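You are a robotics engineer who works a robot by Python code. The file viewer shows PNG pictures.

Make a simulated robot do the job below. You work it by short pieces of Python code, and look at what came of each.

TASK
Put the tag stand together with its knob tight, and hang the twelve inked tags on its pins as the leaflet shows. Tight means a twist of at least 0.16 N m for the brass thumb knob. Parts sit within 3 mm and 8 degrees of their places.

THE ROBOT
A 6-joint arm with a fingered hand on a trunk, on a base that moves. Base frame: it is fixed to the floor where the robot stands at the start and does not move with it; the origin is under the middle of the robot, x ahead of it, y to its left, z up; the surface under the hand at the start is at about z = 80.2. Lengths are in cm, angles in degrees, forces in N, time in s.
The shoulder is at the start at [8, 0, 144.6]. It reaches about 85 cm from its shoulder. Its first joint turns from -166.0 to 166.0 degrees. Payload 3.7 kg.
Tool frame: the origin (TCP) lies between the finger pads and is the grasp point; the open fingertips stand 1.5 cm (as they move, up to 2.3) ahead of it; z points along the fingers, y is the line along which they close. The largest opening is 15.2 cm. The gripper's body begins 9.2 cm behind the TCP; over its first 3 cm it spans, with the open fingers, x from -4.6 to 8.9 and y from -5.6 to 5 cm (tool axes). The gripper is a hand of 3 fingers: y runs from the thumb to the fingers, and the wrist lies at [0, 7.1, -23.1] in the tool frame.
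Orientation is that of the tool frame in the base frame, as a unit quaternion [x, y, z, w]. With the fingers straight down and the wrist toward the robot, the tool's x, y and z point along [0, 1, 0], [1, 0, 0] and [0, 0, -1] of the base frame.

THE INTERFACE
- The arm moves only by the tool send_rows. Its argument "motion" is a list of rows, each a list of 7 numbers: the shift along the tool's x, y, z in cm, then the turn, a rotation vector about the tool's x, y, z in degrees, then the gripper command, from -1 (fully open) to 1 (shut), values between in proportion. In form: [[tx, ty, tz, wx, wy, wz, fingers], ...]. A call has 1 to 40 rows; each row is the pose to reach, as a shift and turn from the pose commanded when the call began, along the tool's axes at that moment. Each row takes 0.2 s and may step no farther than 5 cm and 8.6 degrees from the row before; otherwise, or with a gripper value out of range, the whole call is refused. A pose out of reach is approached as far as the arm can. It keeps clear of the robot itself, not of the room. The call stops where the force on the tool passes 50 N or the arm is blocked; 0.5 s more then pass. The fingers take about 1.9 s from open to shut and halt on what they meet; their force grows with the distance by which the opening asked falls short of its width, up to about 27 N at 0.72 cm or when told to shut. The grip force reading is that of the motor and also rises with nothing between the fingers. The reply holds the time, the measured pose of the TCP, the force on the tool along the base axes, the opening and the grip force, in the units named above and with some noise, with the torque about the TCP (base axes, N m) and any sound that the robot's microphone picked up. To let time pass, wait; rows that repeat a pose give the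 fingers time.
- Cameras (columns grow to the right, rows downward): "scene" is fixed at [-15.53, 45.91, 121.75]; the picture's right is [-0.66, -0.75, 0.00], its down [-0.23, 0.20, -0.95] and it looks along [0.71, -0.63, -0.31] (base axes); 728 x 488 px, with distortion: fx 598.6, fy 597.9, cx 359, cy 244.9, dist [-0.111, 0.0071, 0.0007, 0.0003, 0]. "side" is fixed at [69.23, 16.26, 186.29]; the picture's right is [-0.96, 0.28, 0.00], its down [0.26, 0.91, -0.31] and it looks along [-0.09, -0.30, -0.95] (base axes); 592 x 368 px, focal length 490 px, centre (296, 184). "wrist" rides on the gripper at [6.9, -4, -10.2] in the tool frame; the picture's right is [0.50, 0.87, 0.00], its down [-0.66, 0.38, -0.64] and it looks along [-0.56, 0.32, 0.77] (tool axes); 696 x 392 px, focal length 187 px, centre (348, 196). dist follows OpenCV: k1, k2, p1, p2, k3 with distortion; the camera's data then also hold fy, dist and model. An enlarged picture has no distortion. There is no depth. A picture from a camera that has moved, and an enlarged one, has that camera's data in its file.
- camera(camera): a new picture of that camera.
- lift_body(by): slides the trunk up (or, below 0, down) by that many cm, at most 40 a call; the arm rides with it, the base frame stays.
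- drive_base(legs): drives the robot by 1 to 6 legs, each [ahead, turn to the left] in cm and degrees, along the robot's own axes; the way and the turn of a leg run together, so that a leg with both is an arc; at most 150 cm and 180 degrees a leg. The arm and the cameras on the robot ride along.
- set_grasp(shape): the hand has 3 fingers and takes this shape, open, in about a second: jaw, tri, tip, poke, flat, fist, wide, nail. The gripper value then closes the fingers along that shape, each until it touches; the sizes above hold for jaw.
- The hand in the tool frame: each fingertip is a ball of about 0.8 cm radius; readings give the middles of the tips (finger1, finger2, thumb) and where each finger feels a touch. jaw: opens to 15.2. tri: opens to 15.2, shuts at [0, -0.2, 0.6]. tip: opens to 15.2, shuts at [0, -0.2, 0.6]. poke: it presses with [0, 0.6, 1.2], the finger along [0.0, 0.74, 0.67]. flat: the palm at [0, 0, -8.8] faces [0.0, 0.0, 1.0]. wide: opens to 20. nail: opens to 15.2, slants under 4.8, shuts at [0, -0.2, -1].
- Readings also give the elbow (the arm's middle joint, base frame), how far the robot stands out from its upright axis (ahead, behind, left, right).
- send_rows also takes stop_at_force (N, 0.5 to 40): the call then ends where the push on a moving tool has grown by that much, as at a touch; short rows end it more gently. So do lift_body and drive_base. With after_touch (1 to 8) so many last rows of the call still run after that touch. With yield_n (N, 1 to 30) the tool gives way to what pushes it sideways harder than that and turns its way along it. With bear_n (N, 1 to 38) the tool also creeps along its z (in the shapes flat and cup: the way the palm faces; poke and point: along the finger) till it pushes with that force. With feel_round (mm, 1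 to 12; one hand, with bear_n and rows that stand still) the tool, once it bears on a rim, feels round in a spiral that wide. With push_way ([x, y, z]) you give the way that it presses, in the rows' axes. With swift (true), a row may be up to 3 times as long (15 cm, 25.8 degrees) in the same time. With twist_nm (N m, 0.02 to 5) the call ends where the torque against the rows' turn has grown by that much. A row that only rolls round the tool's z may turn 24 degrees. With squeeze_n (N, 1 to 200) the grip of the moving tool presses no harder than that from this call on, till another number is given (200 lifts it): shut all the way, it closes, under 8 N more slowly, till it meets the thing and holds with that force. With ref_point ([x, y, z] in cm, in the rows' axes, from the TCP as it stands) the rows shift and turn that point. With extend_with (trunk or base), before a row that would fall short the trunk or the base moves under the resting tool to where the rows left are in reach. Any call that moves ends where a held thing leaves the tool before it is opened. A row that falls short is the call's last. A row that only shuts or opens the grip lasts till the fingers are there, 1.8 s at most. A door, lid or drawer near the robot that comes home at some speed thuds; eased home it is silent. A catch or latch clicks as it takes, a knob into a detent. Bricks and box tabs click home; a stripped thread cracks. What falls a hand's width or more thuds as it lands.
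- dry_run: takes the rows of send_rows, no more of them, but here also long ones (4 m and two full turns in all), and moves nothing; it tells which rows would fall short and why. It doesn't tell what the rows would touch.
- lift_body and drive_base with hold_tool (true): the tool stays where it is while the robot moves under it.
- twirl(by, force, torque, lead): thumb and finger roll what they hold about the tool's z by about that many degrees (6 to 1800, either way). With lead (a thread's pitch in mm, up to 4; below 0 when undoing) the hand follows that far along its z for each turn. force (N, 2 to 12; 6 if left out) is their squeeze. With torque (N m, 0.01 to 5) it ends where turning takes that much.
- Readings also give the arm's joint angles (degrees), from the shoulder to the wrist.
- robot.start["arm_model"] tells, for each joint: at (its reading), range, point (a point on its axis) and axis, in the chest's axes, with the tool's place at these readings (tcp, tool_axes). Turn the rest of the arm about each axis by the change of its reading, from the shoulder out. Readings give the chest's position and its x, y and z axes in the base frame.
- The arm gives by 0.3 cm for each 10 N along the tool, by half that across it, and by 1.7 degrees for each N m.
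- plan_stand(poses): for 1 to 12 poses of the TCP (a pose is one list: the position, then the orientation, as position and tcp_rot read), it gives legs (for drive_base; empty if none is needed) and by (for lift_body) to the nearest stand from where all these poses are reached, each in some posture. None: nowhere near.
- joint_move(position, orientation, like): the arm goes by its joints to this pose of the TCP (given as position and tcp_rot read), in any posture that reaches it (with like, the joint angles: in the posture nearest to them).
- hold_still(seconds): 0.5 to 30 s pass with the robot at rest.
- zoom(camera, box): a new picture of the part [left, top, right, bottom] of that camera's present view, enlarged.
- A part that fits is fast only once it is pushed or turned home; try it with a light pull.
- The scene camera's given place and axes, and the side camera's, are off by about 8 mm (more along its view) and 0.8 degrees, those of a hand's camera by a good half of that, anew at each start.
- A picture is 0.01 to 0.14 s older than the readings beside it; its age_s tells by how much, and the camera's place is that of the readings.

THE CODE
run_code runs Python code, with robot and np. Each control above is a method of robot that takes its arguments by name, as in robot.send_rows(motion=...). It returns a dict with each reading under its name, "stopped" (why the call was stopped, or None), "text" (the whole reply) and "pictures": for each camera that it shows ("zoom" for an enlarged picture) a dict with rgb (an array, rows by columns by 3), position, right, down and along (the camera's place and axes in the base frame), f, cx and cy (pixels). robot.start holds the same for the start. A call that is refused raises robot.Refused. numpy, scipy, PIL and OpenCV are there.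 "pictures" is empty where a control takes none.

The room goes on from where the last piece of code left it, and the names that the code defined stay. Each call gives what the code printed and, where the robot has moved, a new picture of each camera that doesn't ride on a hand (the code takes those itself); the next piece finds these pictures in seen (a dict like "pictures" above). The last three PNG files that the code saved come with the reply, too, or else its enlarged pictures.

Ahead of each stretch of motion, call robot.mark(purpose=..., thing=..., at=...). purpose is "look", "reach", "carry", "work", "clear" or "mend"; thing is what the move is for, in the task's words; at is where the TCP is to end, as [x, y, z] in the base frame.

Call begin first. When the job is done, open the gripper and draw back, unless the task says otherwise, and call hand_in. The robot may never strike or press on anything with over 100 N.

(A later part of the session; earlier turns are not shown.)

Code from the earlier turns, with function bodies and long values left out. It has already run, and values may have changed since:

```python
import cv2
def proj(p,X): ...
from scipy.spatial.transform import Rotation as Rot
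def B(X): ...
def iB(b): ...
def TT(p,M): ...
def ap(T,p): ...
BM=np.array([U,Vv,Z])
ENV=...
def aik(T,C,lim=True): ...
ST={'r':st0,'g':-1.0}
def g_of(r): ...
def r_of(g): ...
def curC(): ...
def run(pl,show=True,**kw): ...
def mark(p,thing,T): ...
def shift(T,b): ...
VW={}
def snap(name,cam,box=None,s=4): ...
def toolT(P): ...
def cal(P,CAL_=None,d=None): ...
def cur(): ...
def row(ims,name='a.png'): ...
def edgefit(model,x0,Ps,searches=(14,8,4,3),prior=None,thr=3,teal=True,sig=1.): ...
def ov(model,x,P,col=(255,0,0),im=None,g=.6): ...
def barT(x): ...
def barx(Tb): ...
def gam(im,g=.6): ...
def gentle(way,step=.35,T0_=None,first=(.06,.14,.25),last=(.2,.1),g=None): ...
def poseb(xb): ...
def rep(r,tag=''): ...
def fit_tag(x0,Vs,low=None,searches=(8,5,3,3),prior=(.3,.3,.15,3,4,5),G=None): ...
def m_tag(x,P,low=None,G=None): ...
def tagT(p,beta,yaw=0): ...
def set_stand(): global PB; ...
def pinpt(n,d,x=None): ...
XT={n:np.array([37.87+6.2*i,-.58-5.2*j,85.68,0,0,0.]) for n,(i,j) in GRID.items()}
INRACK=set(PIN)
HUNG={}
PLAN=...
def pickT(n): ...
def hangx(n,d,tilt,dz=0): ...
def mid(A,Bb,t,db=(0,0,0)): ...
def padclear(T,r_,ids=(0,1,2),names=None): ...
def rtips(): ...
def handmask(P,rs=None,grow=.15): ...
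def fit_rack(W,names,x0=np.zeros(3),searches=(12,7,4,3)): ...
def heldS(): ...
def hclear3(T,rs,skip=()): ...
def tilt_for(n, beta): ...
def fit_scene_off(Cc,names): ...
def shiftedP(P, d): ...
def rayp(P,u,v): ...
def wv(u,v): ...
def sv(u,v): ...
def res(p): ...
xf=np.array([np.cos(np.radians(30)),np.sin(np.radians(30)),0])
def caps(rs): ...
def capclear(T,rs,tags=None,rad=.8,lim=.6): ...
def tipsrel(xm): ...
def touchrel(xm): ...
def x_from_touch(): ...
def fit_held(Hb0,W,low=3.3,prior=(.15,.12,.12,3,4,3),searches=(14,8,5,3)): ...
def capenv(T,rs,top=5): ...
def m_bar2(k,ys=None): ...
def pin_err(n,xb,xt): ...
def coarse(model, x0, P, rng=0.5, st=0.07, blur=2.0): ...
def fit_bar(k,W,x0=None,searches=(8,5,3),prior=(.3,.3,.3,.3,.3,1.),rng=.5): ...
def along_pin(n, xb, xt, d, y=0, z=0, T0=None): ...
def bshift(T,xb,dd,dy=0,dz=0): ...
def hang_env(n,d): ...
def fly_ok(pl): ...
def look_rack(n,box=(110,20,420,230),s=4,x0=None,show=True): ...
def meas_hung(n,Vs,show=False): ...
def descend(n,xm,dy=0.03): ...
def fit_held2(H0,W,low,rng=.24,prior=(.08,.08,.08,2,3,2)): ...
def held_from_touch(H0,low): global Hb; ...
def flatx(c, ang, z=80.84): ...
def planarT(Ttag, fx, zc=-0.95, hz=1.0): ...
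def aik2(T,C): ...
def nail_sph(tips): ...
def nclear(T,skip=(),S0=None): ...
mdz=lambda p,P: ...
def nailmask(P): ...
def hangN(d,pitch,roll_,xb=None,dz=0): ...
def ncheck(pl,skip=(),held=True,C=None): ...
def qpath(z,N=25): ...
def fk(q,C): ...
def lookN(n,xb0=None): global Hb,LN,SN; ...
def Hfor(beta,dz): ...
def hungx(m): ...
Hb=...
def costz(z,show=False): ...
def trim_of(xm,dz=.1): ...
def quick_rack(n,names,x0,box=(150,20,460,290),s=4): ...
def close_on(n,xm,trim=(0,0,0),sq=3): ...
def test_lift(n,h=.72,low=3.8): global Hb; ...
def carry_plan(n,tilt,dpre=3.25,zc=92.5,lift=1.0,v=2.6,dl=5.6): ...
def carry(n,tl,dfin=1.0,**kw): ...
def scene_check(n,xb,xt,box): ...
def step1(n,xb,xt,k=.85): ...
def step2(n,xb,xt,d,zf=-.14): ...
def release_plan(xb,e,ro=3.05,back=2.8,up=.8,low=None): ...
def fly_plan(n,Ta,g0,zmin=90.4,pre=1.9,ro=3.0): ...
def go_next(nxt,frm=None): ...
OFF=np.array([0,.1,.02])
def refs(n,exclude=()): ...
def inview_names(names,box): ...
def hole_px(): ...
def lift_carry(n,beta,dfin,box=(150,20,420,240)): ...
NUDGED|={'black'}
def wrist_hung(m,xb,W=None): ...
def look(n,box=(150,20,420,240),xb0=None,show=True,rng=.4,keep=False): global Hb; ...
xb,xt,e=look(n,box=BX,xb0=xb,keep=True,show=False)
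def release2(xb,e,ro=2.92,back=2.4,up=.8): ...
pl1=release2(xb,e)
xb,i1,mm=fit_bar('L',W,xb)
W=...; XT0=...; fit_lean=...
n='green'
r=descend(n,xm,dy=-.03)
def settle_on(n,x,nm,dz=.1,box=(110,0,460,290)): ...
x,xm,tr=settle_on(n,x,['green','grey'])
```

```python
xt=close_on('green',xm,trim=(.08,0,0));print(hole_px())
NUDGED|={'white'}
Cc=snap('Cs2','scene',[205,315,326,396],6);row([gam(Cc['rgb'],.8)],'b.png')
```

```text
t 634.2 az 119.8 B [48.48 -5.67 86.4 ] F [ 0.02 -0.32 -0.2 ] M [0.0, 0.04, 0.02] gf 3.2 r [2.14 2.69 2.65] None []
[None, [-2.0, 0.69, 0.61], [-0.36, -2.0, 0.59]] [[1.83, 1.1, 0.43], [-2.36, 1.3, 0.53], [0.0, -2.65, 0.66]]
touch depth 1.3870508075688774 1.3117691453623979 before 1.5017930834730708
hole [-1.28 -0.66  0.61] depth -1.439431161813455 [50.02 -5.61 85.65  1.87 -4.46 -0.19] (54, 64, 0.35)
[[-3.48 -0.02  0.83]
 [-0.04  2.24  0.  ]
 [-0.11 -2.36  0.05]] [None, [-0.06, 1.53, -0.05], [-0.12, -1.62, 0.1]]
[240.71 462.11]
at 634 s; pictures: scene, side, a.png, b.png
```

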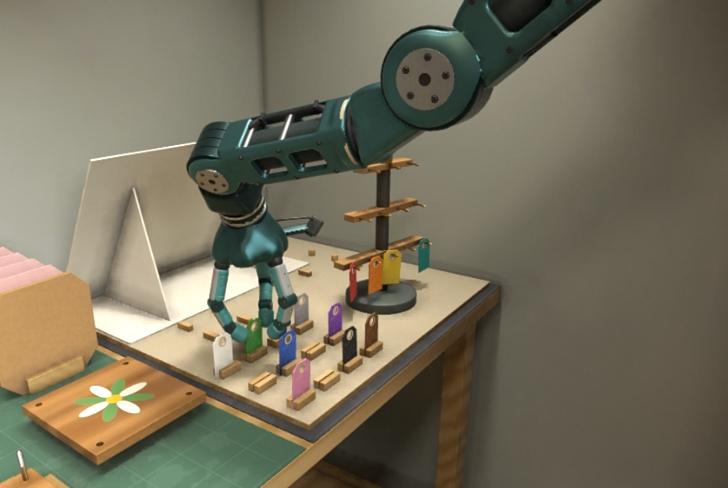

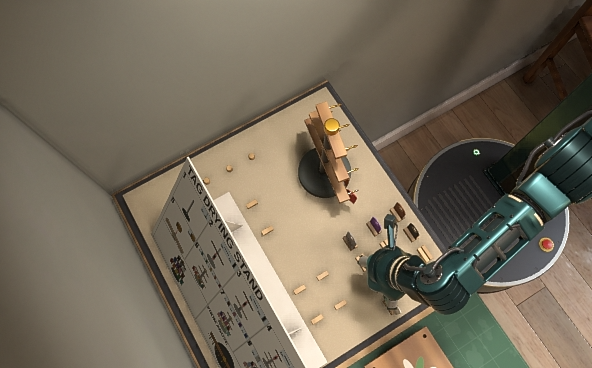

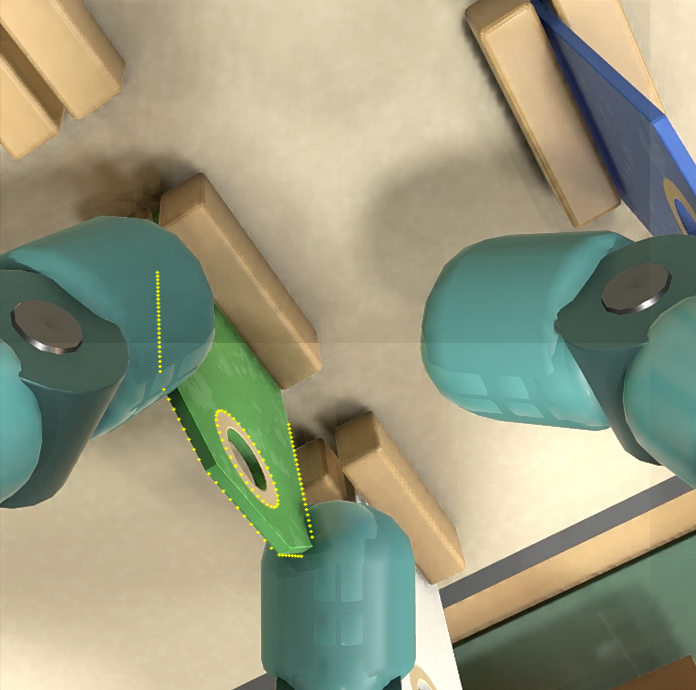

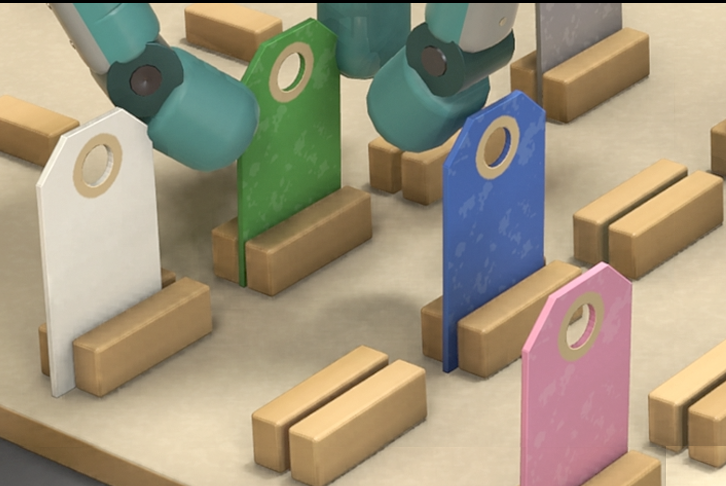

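```python
W=snap('w_rack','wrist',[110,0,460,290],4);handmask(W,grow=.05)
x_,xm_=quick_rack('grey',['grey'],x,box=(110,0,460,290))
for m in('blue',):xx_,mdl,p_=fit_lean(m,VW['w_rack'],x_)
Cc=VW['Cs2'];xs,info,_=fit_rack(Cc,['grey'],np.array([.02,.1,0]));xs=np.array([.02,.1,-.01])
def fit_lean2(m,W,x,dys=(0,.4,.8,1.2)):
    x0=np.r_[XT0[m][:3]+x,0,0,0];W['tc']=ap(np.linalg.inv(barT(x0)),cal(W)['position'])
    def xx(p):return np.r_[XT0[m][0]+p[0]+4.8*np.radians(p[2]),XT0[m][1]+p[1],85.68,0,p[2],0]
    mdl=lambda p,P:m_tag(xx(p)+np.r_[x,0,0,0],P,3.3)
    best=max([edgefit(mdl,np.array([0,dy,l]),[W],searches=(6,4,3),prior=[.03,.3,3],teal=False) for l in(-3,0,3) for dy in dys],key=lambda a:a[1][0]);print(m,best);return xx(best[0])
for m in('blue','white','pink'):XT[m]=fit_lean2(m,Cc,xs)
Pp=(np.array(ST['r']['touch'][1])+ST['r']['touch'][2])/2;Tc_=cur();Pw_=B(ap(Tc_,Pp))
def eased(db,du,dz):
    M=BM.T@Rot.from_euler('y',-db,degrees=True).as_matrix()@BM@Tc_[:3,:3];return TT(iB(Pw_+[du,0,dz])-M@Pp,M)
steps=[(.5,.04,.12),(2,.13,.32),(4.5,.26,.48),(7.5,.4,.57),(10,.52,.62),(11.5,.58,.65),(12,.6,.66)]
pl=[(eased(*a),ST['g']) for a in steps]
for T,g in pl:print(B(T[:3,2]).round(2),capclear(shift(T,-x_),[2.1,2.67,2.67],{m:XT[m] for m in('blue','white')},rad=.9,lim=1.),aik(T,curC()).round())
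```

```text
[ 0.04  0.09 -0.1 ] (78, 84, 0.32) tag [ 0.01 -0.    0.   -0.2  -0.38 -0.33] (82, 85, 0.39)
blue (array([-0.04,  0.34, -2.23]), (51, 56, 0.47))
blue (array([ 0.02,  0.31, -2.54]), (97, 99, 0.46))
white (array([-0.  ,  0.53,  0.34]), (81, 88, 0.73))
pink (array([ 0.05,  0.04, -3.2 ]), (91, 92, 0.42))
[-0.1 -0.  -1. ] {'f1-blue': 0.78, 'f2-white': 0.5} [ -11.   41.   36.  -39.  -72. -100.]
[-0.07 -0.   -1.  ] {'f1-blue': 0.86, 'f2-white': 0.63} [ -11.   39.   41.  -39.  -72. -101.]
[-0.03 -0.   -1.  ] {'f1-blue': 0.86, 'f2-white': 0.74} [ -11.   36.   46.  -39.  -73. -101.]
[ 0.02 -0.   -1.  ] {'f1-blue': 0.8, 'f2-white': 0.81} [ -12.   33.   51.  -40.  -72. -100.]
[ 0.07 -0.   -1.  ] {'f1-blue': 0.76, 'f2-white': 0.86} [-12.  31.  55. -41. -72. -99.]
[ 0.09 -0.   -1.  ] {'f1-blue': 0.73, 'f2-white': 0.88} [-12.  29.  56. -41. -71. -98.]
[ 0.1  -0.   -0.99] {'f1-blue': 0.71, 'f2-white': 0.89} [-12.  29.  57. -42. -71. -98.]
at 634 s; pictures: 2136_zoom.png, 2137_zoom.png, 2138_zoom.png
```

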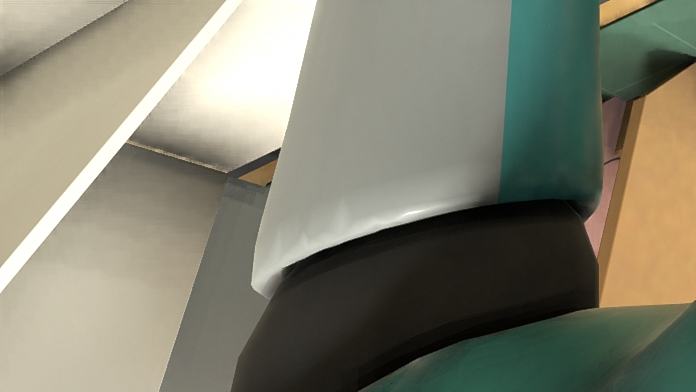

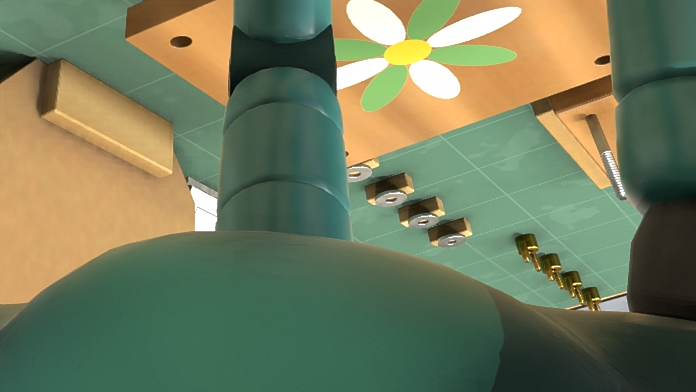

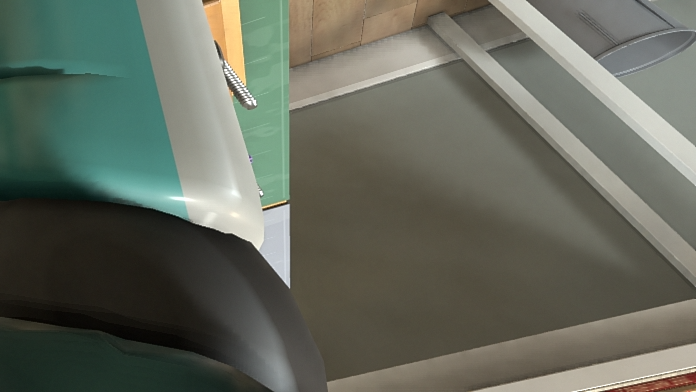

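```python
steps=[(.3,.1,.1),(1.5,.22,.28),(4,.32,.45),(7.5,.39,.55),(11,.44,.6),(14,.47,.63),(15.5,.48,.65),(16,.48,.66)]
pl=[(eased(*a),ST['g']) for a in steps]
cl=min(min(capclear(shift(T,-x_),[2.1,2.67,2.67],{m:XT[m] for m in('blue','white')},rad=.9,lim=3.).values()) for T,g in pl);print(cl)
if cl>.2:
    mark('carry','green tag',poseb(hangx('green',1.6,20)))
    r=run(pl,show=False);rep(r);t=r.get('touch');print(t,r['fingertips'])
    W=snap('w_held','wrist',[290,120,406,235],6);handmask(W,grow=-.05);T=toolT(W)
    x0=barx(T@Hb);x0[3:]=[0,1.3,0];H1=np.linalg.inv(T)@barT(x0)
    Hb,xt,info=fit_held2(H1,W,3.8,rng=.08);print('hole',Hb[:3,3],'depth',-Hb[:3,3]@xf,xt,info,hole_px());print(tipsrel(xt),touchrel(xt))
    row([ov(lambda x,P:m_tag(x,P,3.8),xt,W,col=(255,0,255),g=.8)],'a.png')
```

```text
0.33
 t 636.1 az 119.6 B [48.92 -5.66 86.82] F [-0.88 -0.18 -0.1 ] M [-0.01, 0.02, -0.03] gf 3.4 r [1.96 2.45 2.42] None []
[None, [-1.71, 0.6, 0.74], [-0.18, -2.11, 0.82]] [[1.68, 1.0, 0.51], [-2.11, 1.24, 0.46], [0.01, -2.42, 0.49]]
hole [-1.32 -0.58  0.53] depth 1.4310253345863078 [50.68 -5.49 86.54 -0.19  5.3  -0.1 ] (28, 32, 0.62) [244.73 470.59]
[[-3.27 -0.13 -0.88]
 [-0.24  1.97  0.02]
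 [-0.23 -2.26 -0.04]] [None, [-0.19, 1.22, -0.27], [-0.13, -1.89, -0.35]]
at 636 s; pictures: scene, side, a.png
```

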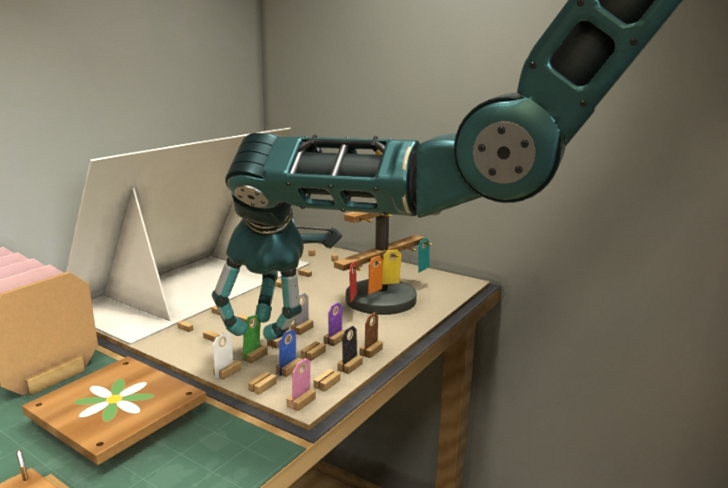

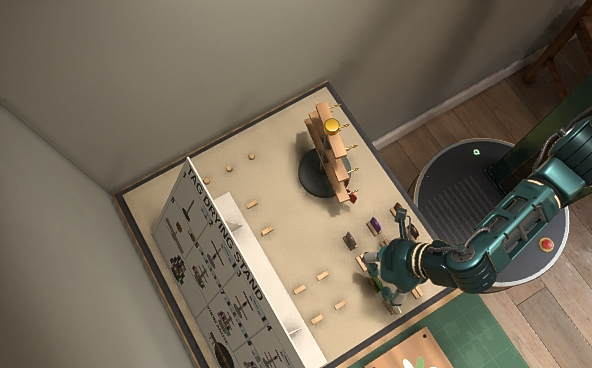

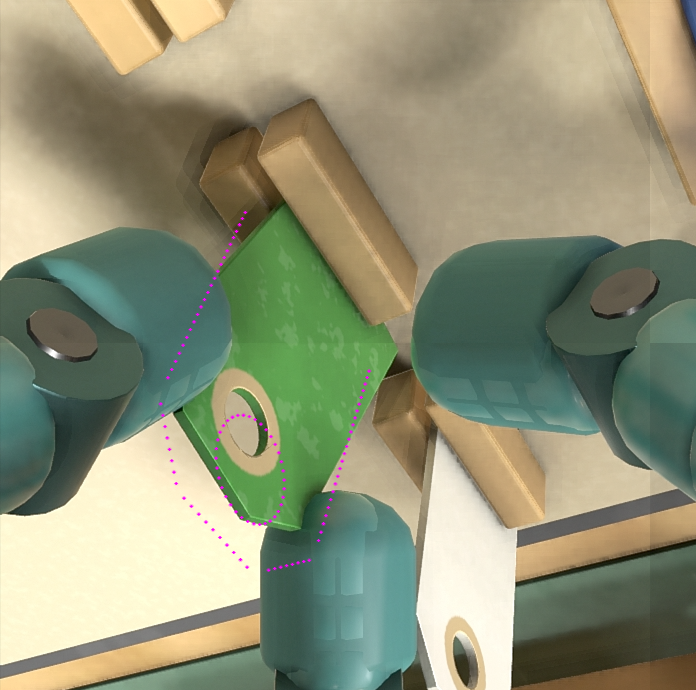

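```python
Cc=snap('Cs2','scene',[215,300,295,375],6)
W=snap('w_held','wrist',[290,120,406,235],6);handmask(W,grow=-.1)
Wr=snap('w_rack','wrist',[110,0,460,290],4);x_,_=quick_rack('grey',['grey'],x_,box=(110,0,460,290))
md=lambda xx,P:m_tag(xx+np.r_[x_ if P['cam']=='wrist' else xs,0,0,0],P,3.8)
best=None
for ro in(0,6,12,18):
  for dy in(0,-.3,-.6):
    x0=np.r_[50.27+.45,-5.72+dy,86.05,ro,5,0]
    for P in(W,Cc):P['tc']=ap(np.linalg.inv(barT(x0)),cal(P)['position'])
    p,info=edgefit(md,x0,[W,Cc],searches=(18,10,5,3),prior=[.3,.3,.3,8,5,4],teal=False)
    if best is None or info[0]>best[1][0]:best=(p,info)
print(best);xg=best[0]
print(tipsrel(xg+np.r_[x_,0,0,0]),touchrel(xg+np.r_[x_,0,0,0]),[B(a) for a in ap(barT(xg),np.array([[0,1.6,-4.8],[0,-1.6,-4.8]]))])
row([ov(md,xg,W,col=(255,0,255),g=.8),cv2.resize(ov(md,xg,Cc,col=(255,0,255),g=.8),None,fx=1.5,fy=1.5)],'a.png')
```

```text
[0.24 0.12 0.03] (62, 62, 0.44) tag [ 0.   -0.    0.   -0.02 -0.4   0.04] (60, 66, 0.31)
(array([50.58, -6.01, 85.94, 11.31,  3.3 ,  1.27]), (118, 127, 0.55))
[[-3.47  0.32 -0.26]
 [-0.34  2.45  0.1 ]
 [-0.46 -1.71  0.89]] [None, [-0.33, 1.65, -0.03], [-0.36, -1.42, 0.5]] [array([50.27, -3.51, 81.56]), array([50.32, -6.64, 80.93])]
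at 636 s; pictures: a.png
```

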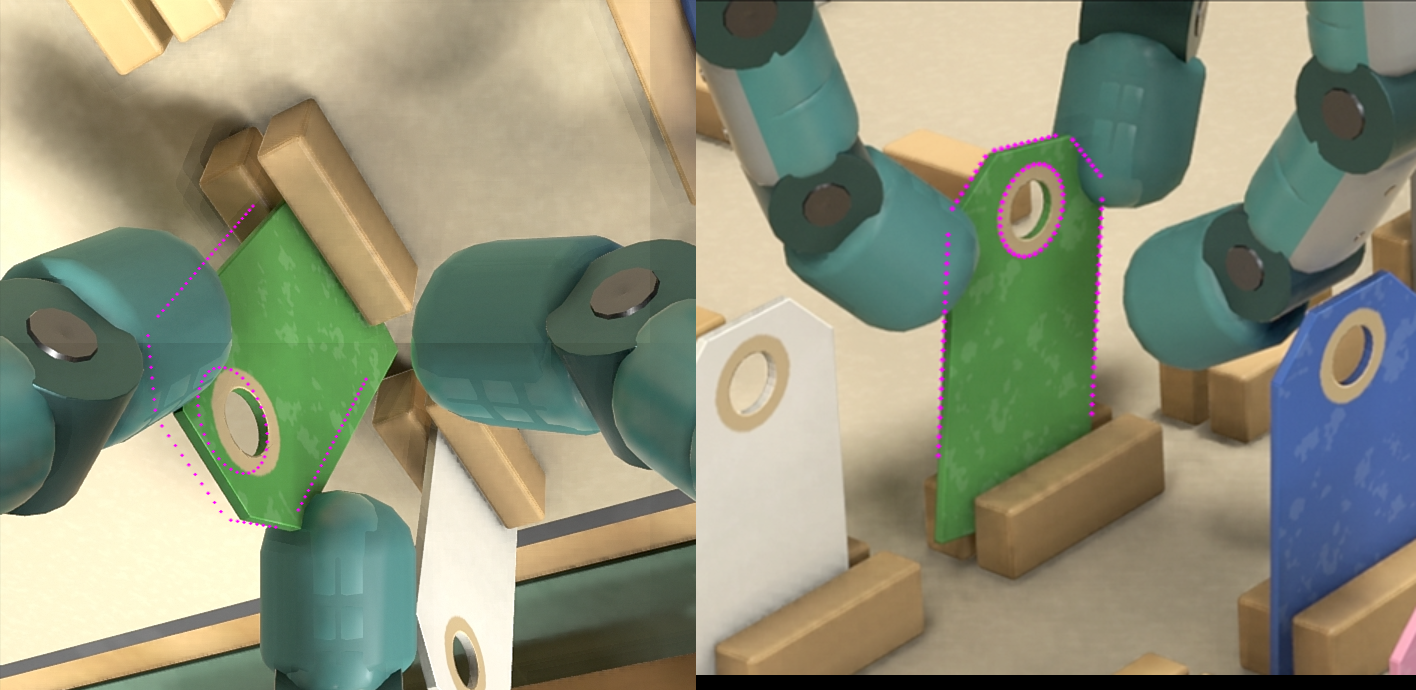

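```python
PT=-xf*1.52+[0,0,.6]
XT['green']=np.r_[50.27+.3,-5.04,85.68,0,3.3,0]
for b in(-2,0,2,4):print(b,capclear(tagT(XT['green'][:3]+[0,0,-.15],b),3.0,{m:XT[m] for m in('blue','white')},rad=.9,lim=1.))
Tc_=cur();Pw_=B(ap(Tc_,Pp));print(Pw_-x_)
mark('mend','green tag',tagT(XT['green'][:3]+[0,0,-.15],0))
def eased(db,du,dv,dz):
    M=BM.T@Rot.from_euler('y',-db,degrees=True).as_matrix()@BM@Tc_[:3,:3];return TT(iB(Pw_+[du,dv,dz])-M@Pp,M)
g=g_of(3.0)
pl=[(eased(-1.5,0,.1,0),g_of(2.7)),(eased(-4,-.03,.35,0),g),(eased(-7,-.06,.58,-.05),g),(eased(-9,-.08,.7,-.1),g),(eased(-9.6,-.08,.72,-.12),g)]
for T,g_ in pl:print(capclear(shift(T,-np.array([.08,.12,0])),r_of(g_),{m:XT[m] for m in('blue','white')},rad=.9,lim=1.))
r=run(pl);print(r.get('touch'))
Cc=snap('Cs2','scene',[205,300,305,385],6);Wr=snap('w_rack','wrist',[110,0,460,290],4)
row([gam(Wr['rgb'],1)[400:1050,600:1300],gam(Cc['rgb'],.8)])
```

```text
-2 {'f1-blue': 0.15, 'f2-white': -0.3}
0 {'f1-blue': -0.02, 'f2-white': -0.31}
2 {'f1-blue': -0.15, 'f2-white': -0.32}
4 {'f1-blue': -0.3, 'f2-white': -0.33}
[50.37 -5.75 86.42]
{'f1-blue': 0.2, 'f2-white': 0.83}
{'f1-blue': 0.17, 'f2-white': 0.45}
{'f1-blue': 0.36, 'f2-white': 0.22}
{'f1-blue': 0.48, 'f2-white': 0.09}
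{'f1-blue': 0.51, 'f2-white': 0.06}
t 637.6 B [48.82 -4.88 86.89] F [-1.03 -0.34 -0.2 ] open 4.4 gf 0.1 q [-12.3, 33.9, 0.0, 49.6, -39.7, -73.0, -99.7] zc 142.75 ["joints allow a turn about the tool's z of: [30.0, -50.0]", 'stops so far: 1']
None
at 638 s; pictures: scene, side, a.png
```

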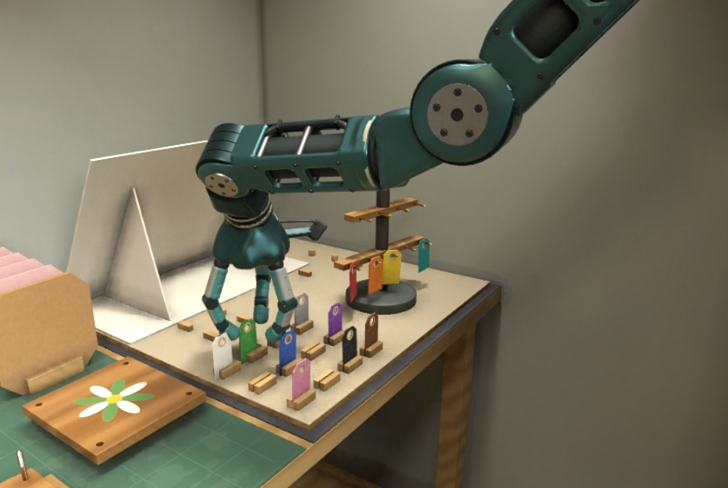

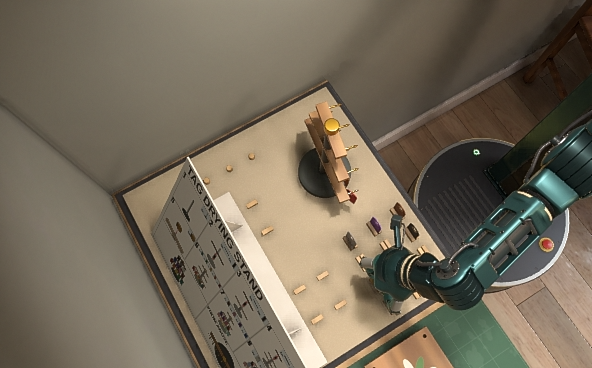

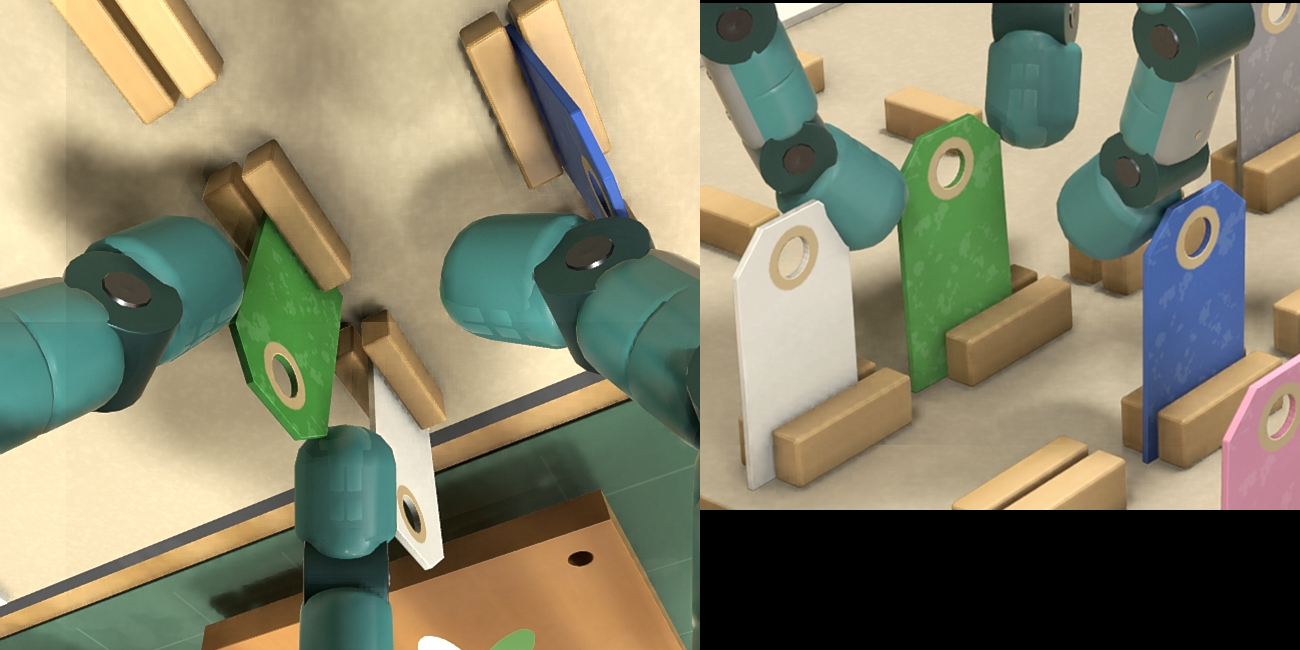

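```python
XT['green']=fit_lean2('green',Cc,xs,dys=(.8,1.1,1.4));XT['white']=fit_lean2('white',Cc,xs);XT['blue']=fit_lean2('blue',Cc,xs)
x,xm=quick_rack('green',['green','white','grey','blue'],OFF,box=(110,0,460,290));print(trim_of(xm,-.1),tipsrel(xm))
W=VW['w_rack'];im=None
for m in('green','white','grey','blue'):im=ov(lambda x,P:m_tag(x,P,3.3),XT[m]+np.r_[x,0,0,0],{**W,'tc':ap(np.linalg.inv(barT(XT[m])),cal(W)['position'])},im=im,col=(255,0,255),g=1)
row([im])
for dz in(0,-.1,-.2):
  for r_ in(2.87,2.95,2.67):print(dz,r_,capclear(tagT(XT['green'][:3]+[0,0,dz],0),r_,{m:XT[m] for m in('blue','white')},rad=.85,lim=1.))
```

```text
green (array([0.12, 0.85, 2.11]), (93, 94, 0.46))
white (array([ 0.06,  0.66, -0.41]), (67, 79, 0.5))
blue (array([ 0.01,  0.31, -2.39]), (97, 99, 0.5))
[0.02 0.17 0.14] (172, 189, 0.73) tag [-0.03 -0.   -0.    2.41  0.34  0.05] (73, 74, 0.45)
[-0.    0.15 -0.58] [[-4.4  -0.14  0.28]
 [-0.13  2.44  0.28]
 [-0.17 -2.58  0.53]]
0 2.87 {'f1-blue': 0.19, 'f2-white': -0.14}
0 2.95 {'f1-blue': 0.14, 'f2-white': -0.18}
0 2.67 {'f1-blue': 0.32, 'f2-white': -0.05}
-0.1 2.87 {'f1-blue': 0.14, 'f2-white': -0.19}
-0.1 2.95 {'f1-blue': 0.09, 'f2-white': -0.21}
-0.1 2.67 {'f1-blue': 0.27, 'f2-white': -0.1}
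-0.2 2.87 {'f1-blue': 0.09, 'f2-white': -0.22}
-0.2 2.95 {'f1-blue': 0.04, 'f2-white': -0.25}
-0.2 2.67 {'f1-blue': 0.24, 'f2-white': -0.15}
at 638 s; pictures: a.png
```

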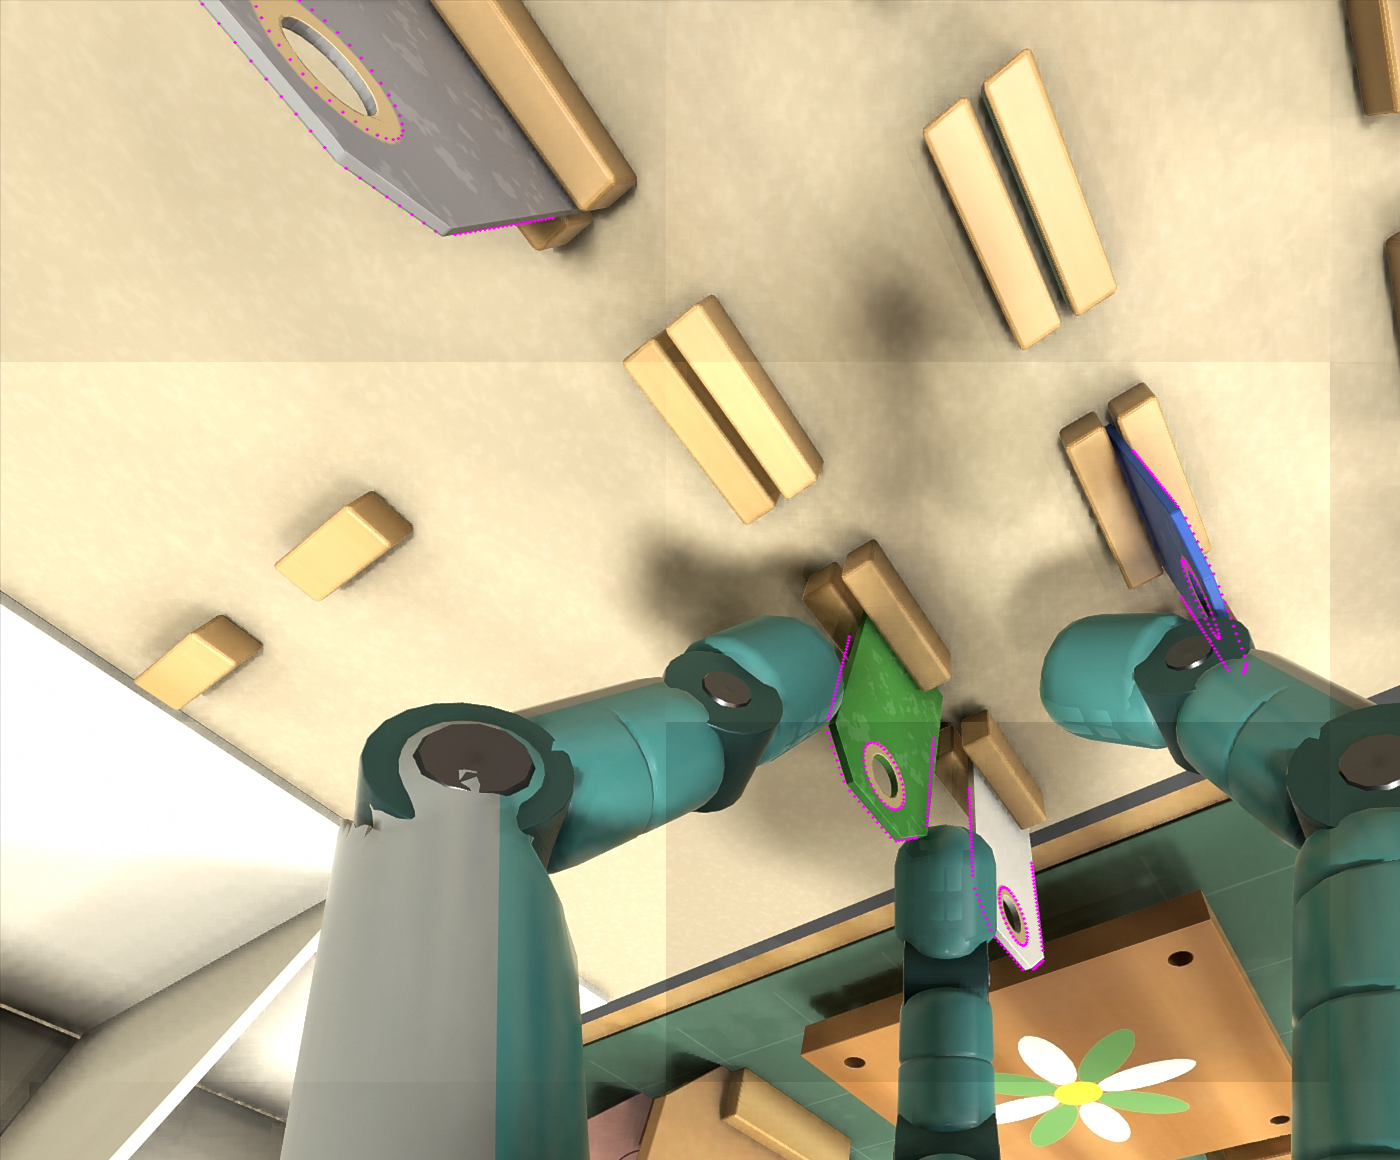

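```python
tr=trim_of(xm,-.15)+[0,.08,0]
pl=gentle([shift(cur(),tr)],step=.18,first=(.08,.14),last=(.12,.06,.0001));r=run(pl,stop_at_force=4);print(r.get('touch'))
x,xm=quick_rack('green',['green','grey','blue'],x,box=(110,0,460,290))
W=VW['w_rack'];xm,i2=fit_tag(xm,[W],low=3.3,prior=(.1,.15,.01,1,2,.5),searches=(6,4,3));print(xm-XT['green']-np.r_[x,0,0,0],i2)
print(trim_of(xm,-.15),tipsrel(xm));W2=snap('w_held','wrist',[290,120,406,235],6);print('hole px',proj(cal(W2),iB(xm[:3])))
Cc=snap('Cs2','scene',[205,300,305,385],6)
row([ov(lambda x,P:m_tag(x,P,3.3),xm,W2,col=(255,0,255),g=.8),gam(Cc['rgb'],.8)])
```

```text
t 639.3 B [49.04 -4.74 86.3 ] F [2.62 0.12 2.5 ] open 4.47 gf 0.1 q [-12.5, 34.6, 0.0, 47.1, -40.0, -71.9, -98.4] zc 142.75 ['touch: [[4.57, 2.65, -0.64], -, -]', "joints allow a turn about the tool's z of: [20.0, -60.0]", 'stops so far: 1']
[[4.57, 2.65, -0.64], None, None]
[-0.08  0.21  0.24] (98, 121, 0.62) tag [-0.03 -0.06 -0.    1.52 -0.03 -0.97] (78, 83, 0.55)
[-0.03 -0.06 -0.    1.61 -0.04 -0.97] (78, 82, 0.49)
[-0.15 -0.1   0.04] [[-4.23  0.01 -0.36]
 [ 0.12  2.72 -0.37]
 [ 0.2  -2.54 -0.09]]
hole px [236.65 461.24]
at 639 s; pictures: scene, side, a.png
```

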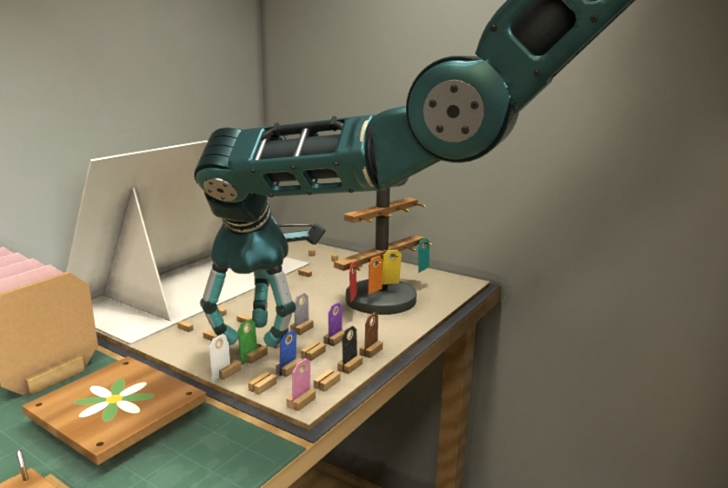

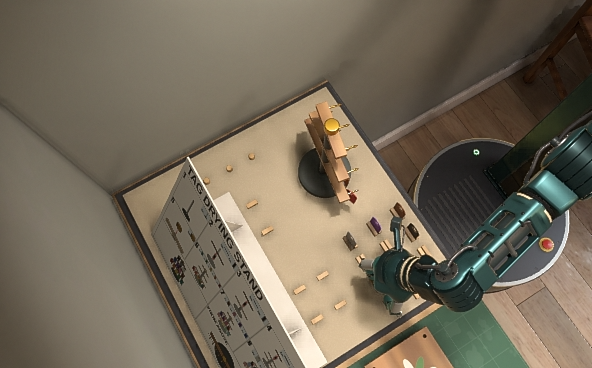

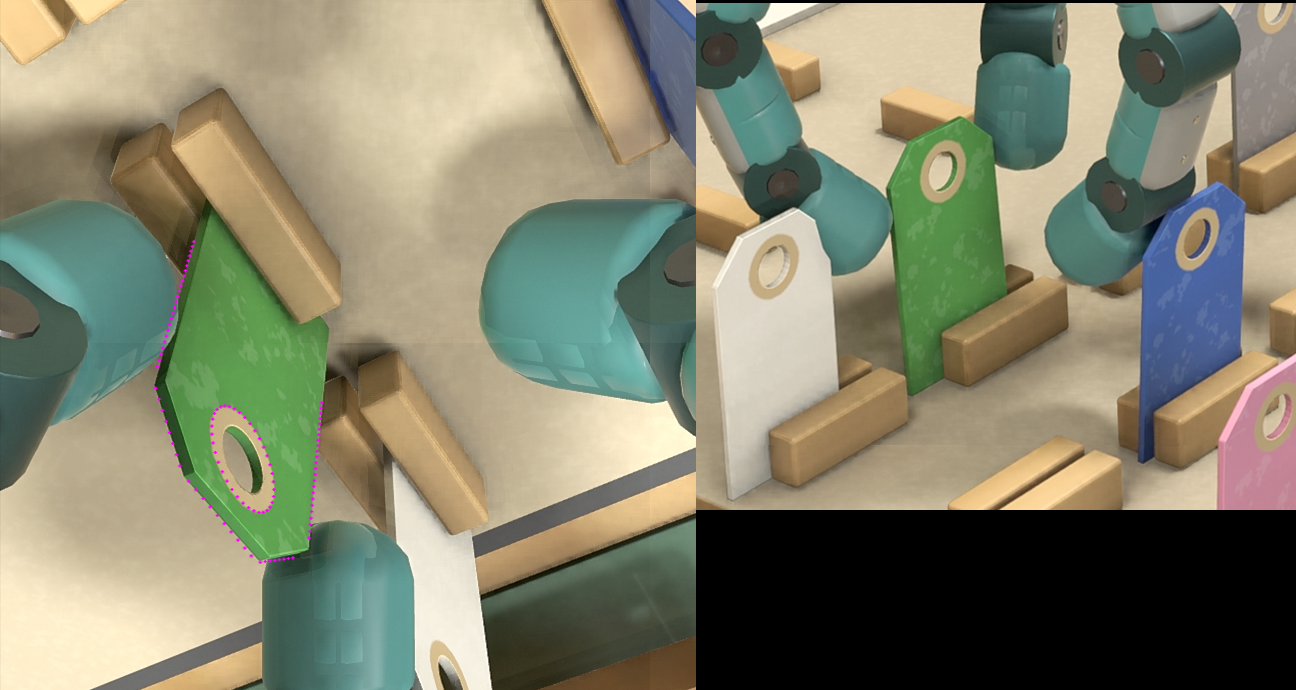

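```python
Pc=cal(W2);o_=Pc['position'];dv=iB(xm[:3])-o_
for zo in(0,.1,.2):
    h=o_+dv*(85.68+zo-o_[2])/dv[2];print(zo,B(h)+[0,0,-.15]-B(ap(cur(),PT)),-ap(np.linalg.inv(cur()),h)@xf)
h=o_+dv*(85.68+.1-o_[2])/dv[2];xm[:3]=B(h);tr=trim_of(xm,-.15)
xt=close_on('green',xm,trim=(np.clip(tr[0],-.1,.1)*.7,np.clip(tr[1],-.1,.1)*.7,0));print(hole_px())
```

```text
0 [-0.02  0.06 -0.2 ] 1.499276549745726
0.1 [-0.07 -0.01 -0.1 ] 1.446502311166993
0.2 [-0.13 -0.07 -0.  ] 1.393728072588249
 t 640.4 az 120.0 B [48.83 -4.73 86.33] F [-0.85 -0.08 -0.3 ] M [-0.04, -0.03, 0.02] gf 3.2 r [1.99 2.59 2.56] None []
[None, [-1.83, 0.73, 0.64], [-0.28, -2.13, 0.56]] [[1.69, 1.05, 0.4], [-2.25, 1.29, 0.59], [-0.01, -2.56, 0.59]]
touch depth 1.2198264889255228 1.3074871130596426 before 1.4465023111669886
hole [-1.19 -0.73  0.41] depth -1.3935835751074488 [50.24 -4.69 85.55  1.93  0.04 -0.18] (58, 62, 0.43)
[[-3.38  0.09 -0.02]
 [-0.1   2.27 -0.25]
 [-0.1  -2.18 -0.1 ]] [None, [-0.18, 1.57, -0.28], [-0.08, -1.67, -0.09]]
[238.09 465.1 ]
at 640 s; pictures: scene, side, a.png
```

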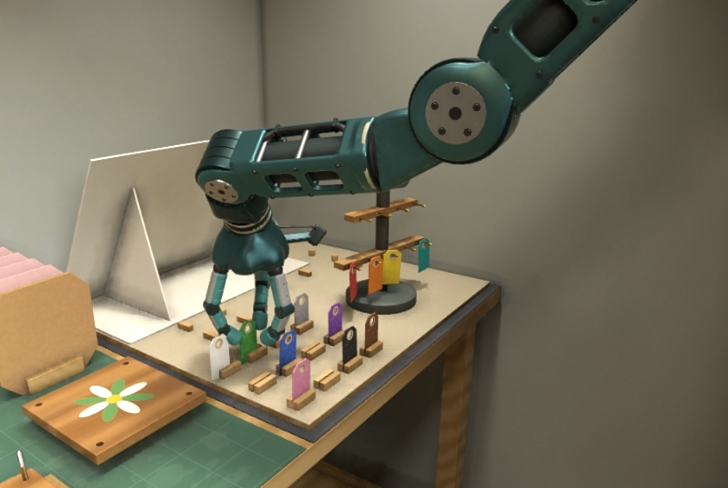

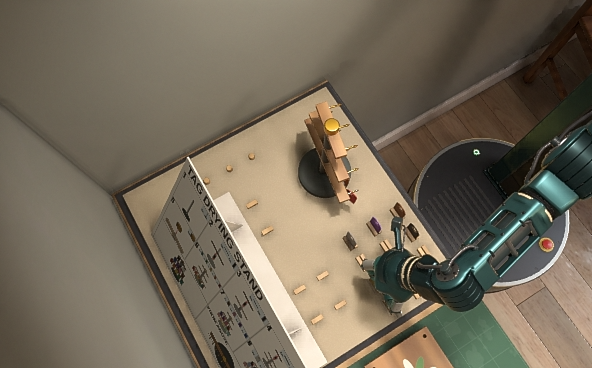

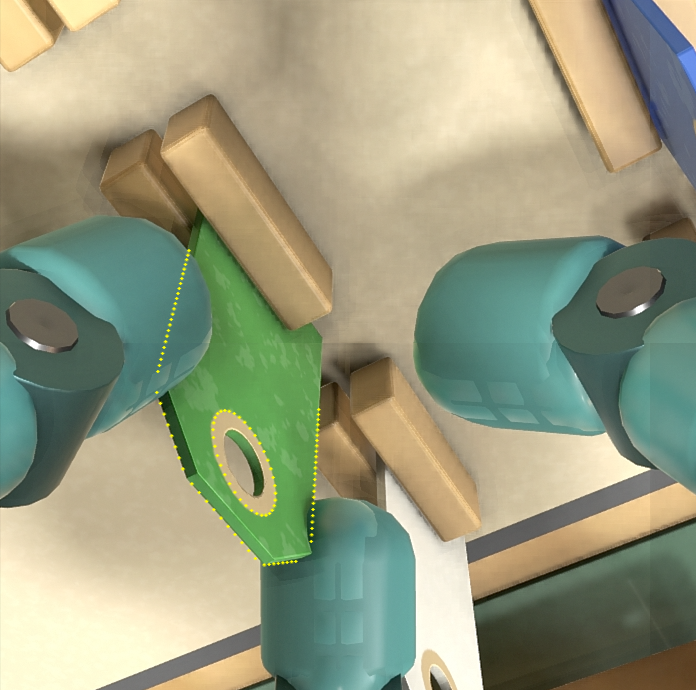

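```python
def lift_carry(n,beta,dfin,box=(150,20,420,240),lo=234,hi=260,**kw):
    mark('carry',n+' tag',poseb(hangx(n,dfin,2)));p0=hole_px()
    if not test_lift(n):return
    p1=hole_px();print('hole px',p0,p1)
    if np.abs(p1-p0).max()>5 or not lo<p1[0]<hi:print('CHECK GRIP');return
    INRACK.discard(n);ENV.pop(n,None)
    tl=tilt_for(n,beta);T=poseb(hangx(n,dfin,tl,-.1));print('tilt',tl,[c for c in capenv(T,[1.7,3.0,3.0],7) if c[1] not in HUNG][:4])
    r=carry(n,tl,dfin,**kw)
    if r and not r['stopped']:return look(n,box=box)
for m in('white','blue','pink'):ENV[m]=('b',XT[m][:3]+[0,.5 if m=='white' else 0,-1.9],[.25,1.6,2.9])
ENV['yellow']=('b',ENV['yellow'][1],[.8,1.6,2.9],ENV['yellow'][3]);ENV['red']=('b',ENV['red'][1],[1.,1.6,2.9],ENV['red'][3])
out=lift_carry('green',16.5,1.55,v=2.3,dpre=3.35)
if out:xb,xt,e=out;p=scene_check('green',xb,xt,(355,215,455,295))
```

```text
t 641.4 az 120.0 B [48.93 -4.66 86.99] F [ 0.68 -0.18  0.3 ] M [0.0, 0.0, -0.01] gf 2.9 r [1.99 2.59 2.56] None []
[None, [-1.9, 0.75, 0.62], [-0.33, -2.03, 0.6]] [[1.69, 1.05, 0.4], [-2.25, 1.29, 0.59], [-0.01, -2.56, 0.59]]
touch depth 1.2704482671904336 1.3007883832488645 apart 3.1927574289319254
hole [-1.15 -0.75  0.38] depth 1.3682097109013234 was 1.3935835751074488 [50.49 -4.74 86.48  1.92  1.02 -0.12] (68, 71, 0.48)
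[[-3.36  0.14 -0.12]
 [-0.06  2.31 -0.29]
 [-0.07 -2.14 -0.15]] [None, [-0.09, 1.67, -0.3], [-0.06, -1.52, -0.18]]
hole px [238.09 465.1 ] [237.78 464.09]
tilt 14.75 [(0.01, 'pM0', 'th1'), (0.11, 'pL2', 'f2d'), (0.23, 'spP', 'f2m'), (0.28, 'pS0', 'body')]
rows 19 unreach [] clear [(0.34, 'yellow', 'f2', 17), (0.44, 'pL2', 'f2', 17), (0.69, 'pL0', 'th', 17), (0.69, 'pL1', 'held', 17), (0.95, 'purple', 'held', 7)]
  qmin [ -12.    8.   63.  -39.  -84. -129.] qmax [  30.   32.   98.  -26.  -54. -106.] maxstep [4. 4. 8. 2. 3. 3.]
t 646.2 B [ 39.78 -35.87  89.67] F [-0.26  0.18 -0.1 ] open 3.46 gf 3.0 q [29.4, 13.7, 0.0, 84.6, -27.5, -54.4, -127.6] zc 142.75 ['touch: [-, [-1.9, 0.71, 0.61], [-0.34, -2.06, 0.54]]', "joints allow a turn about the tool's z of: [320.0, -30.0]", 'stops so far: 1']
[None, [-1.9, 0.71, 0.61], [-0.34, -2.06, 0.54]] [[1.69, 1.05, 0.4], [-2.25, 1.29, 0.59], [-0.01, -2.56, 0.59]]
bar [-0.01  0.15  0.09  0.38 -0.18  0.93] (145, 150, 0.41) tag (84, 88, 0.52) hole in hand [-1.21 -0.74  0.45] range 14.03 
 d,y,z [ 3.57 -0.02  0.02] tag turn [ -1.66 -13.81  -1.7 ]
scene: tag right/up of the wrist estimate [-0.12 -0.09] (87, 92, 0.49) (76, 90, 0.57)
at 646 s; pictures: scene, side, a.png, b.png
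```

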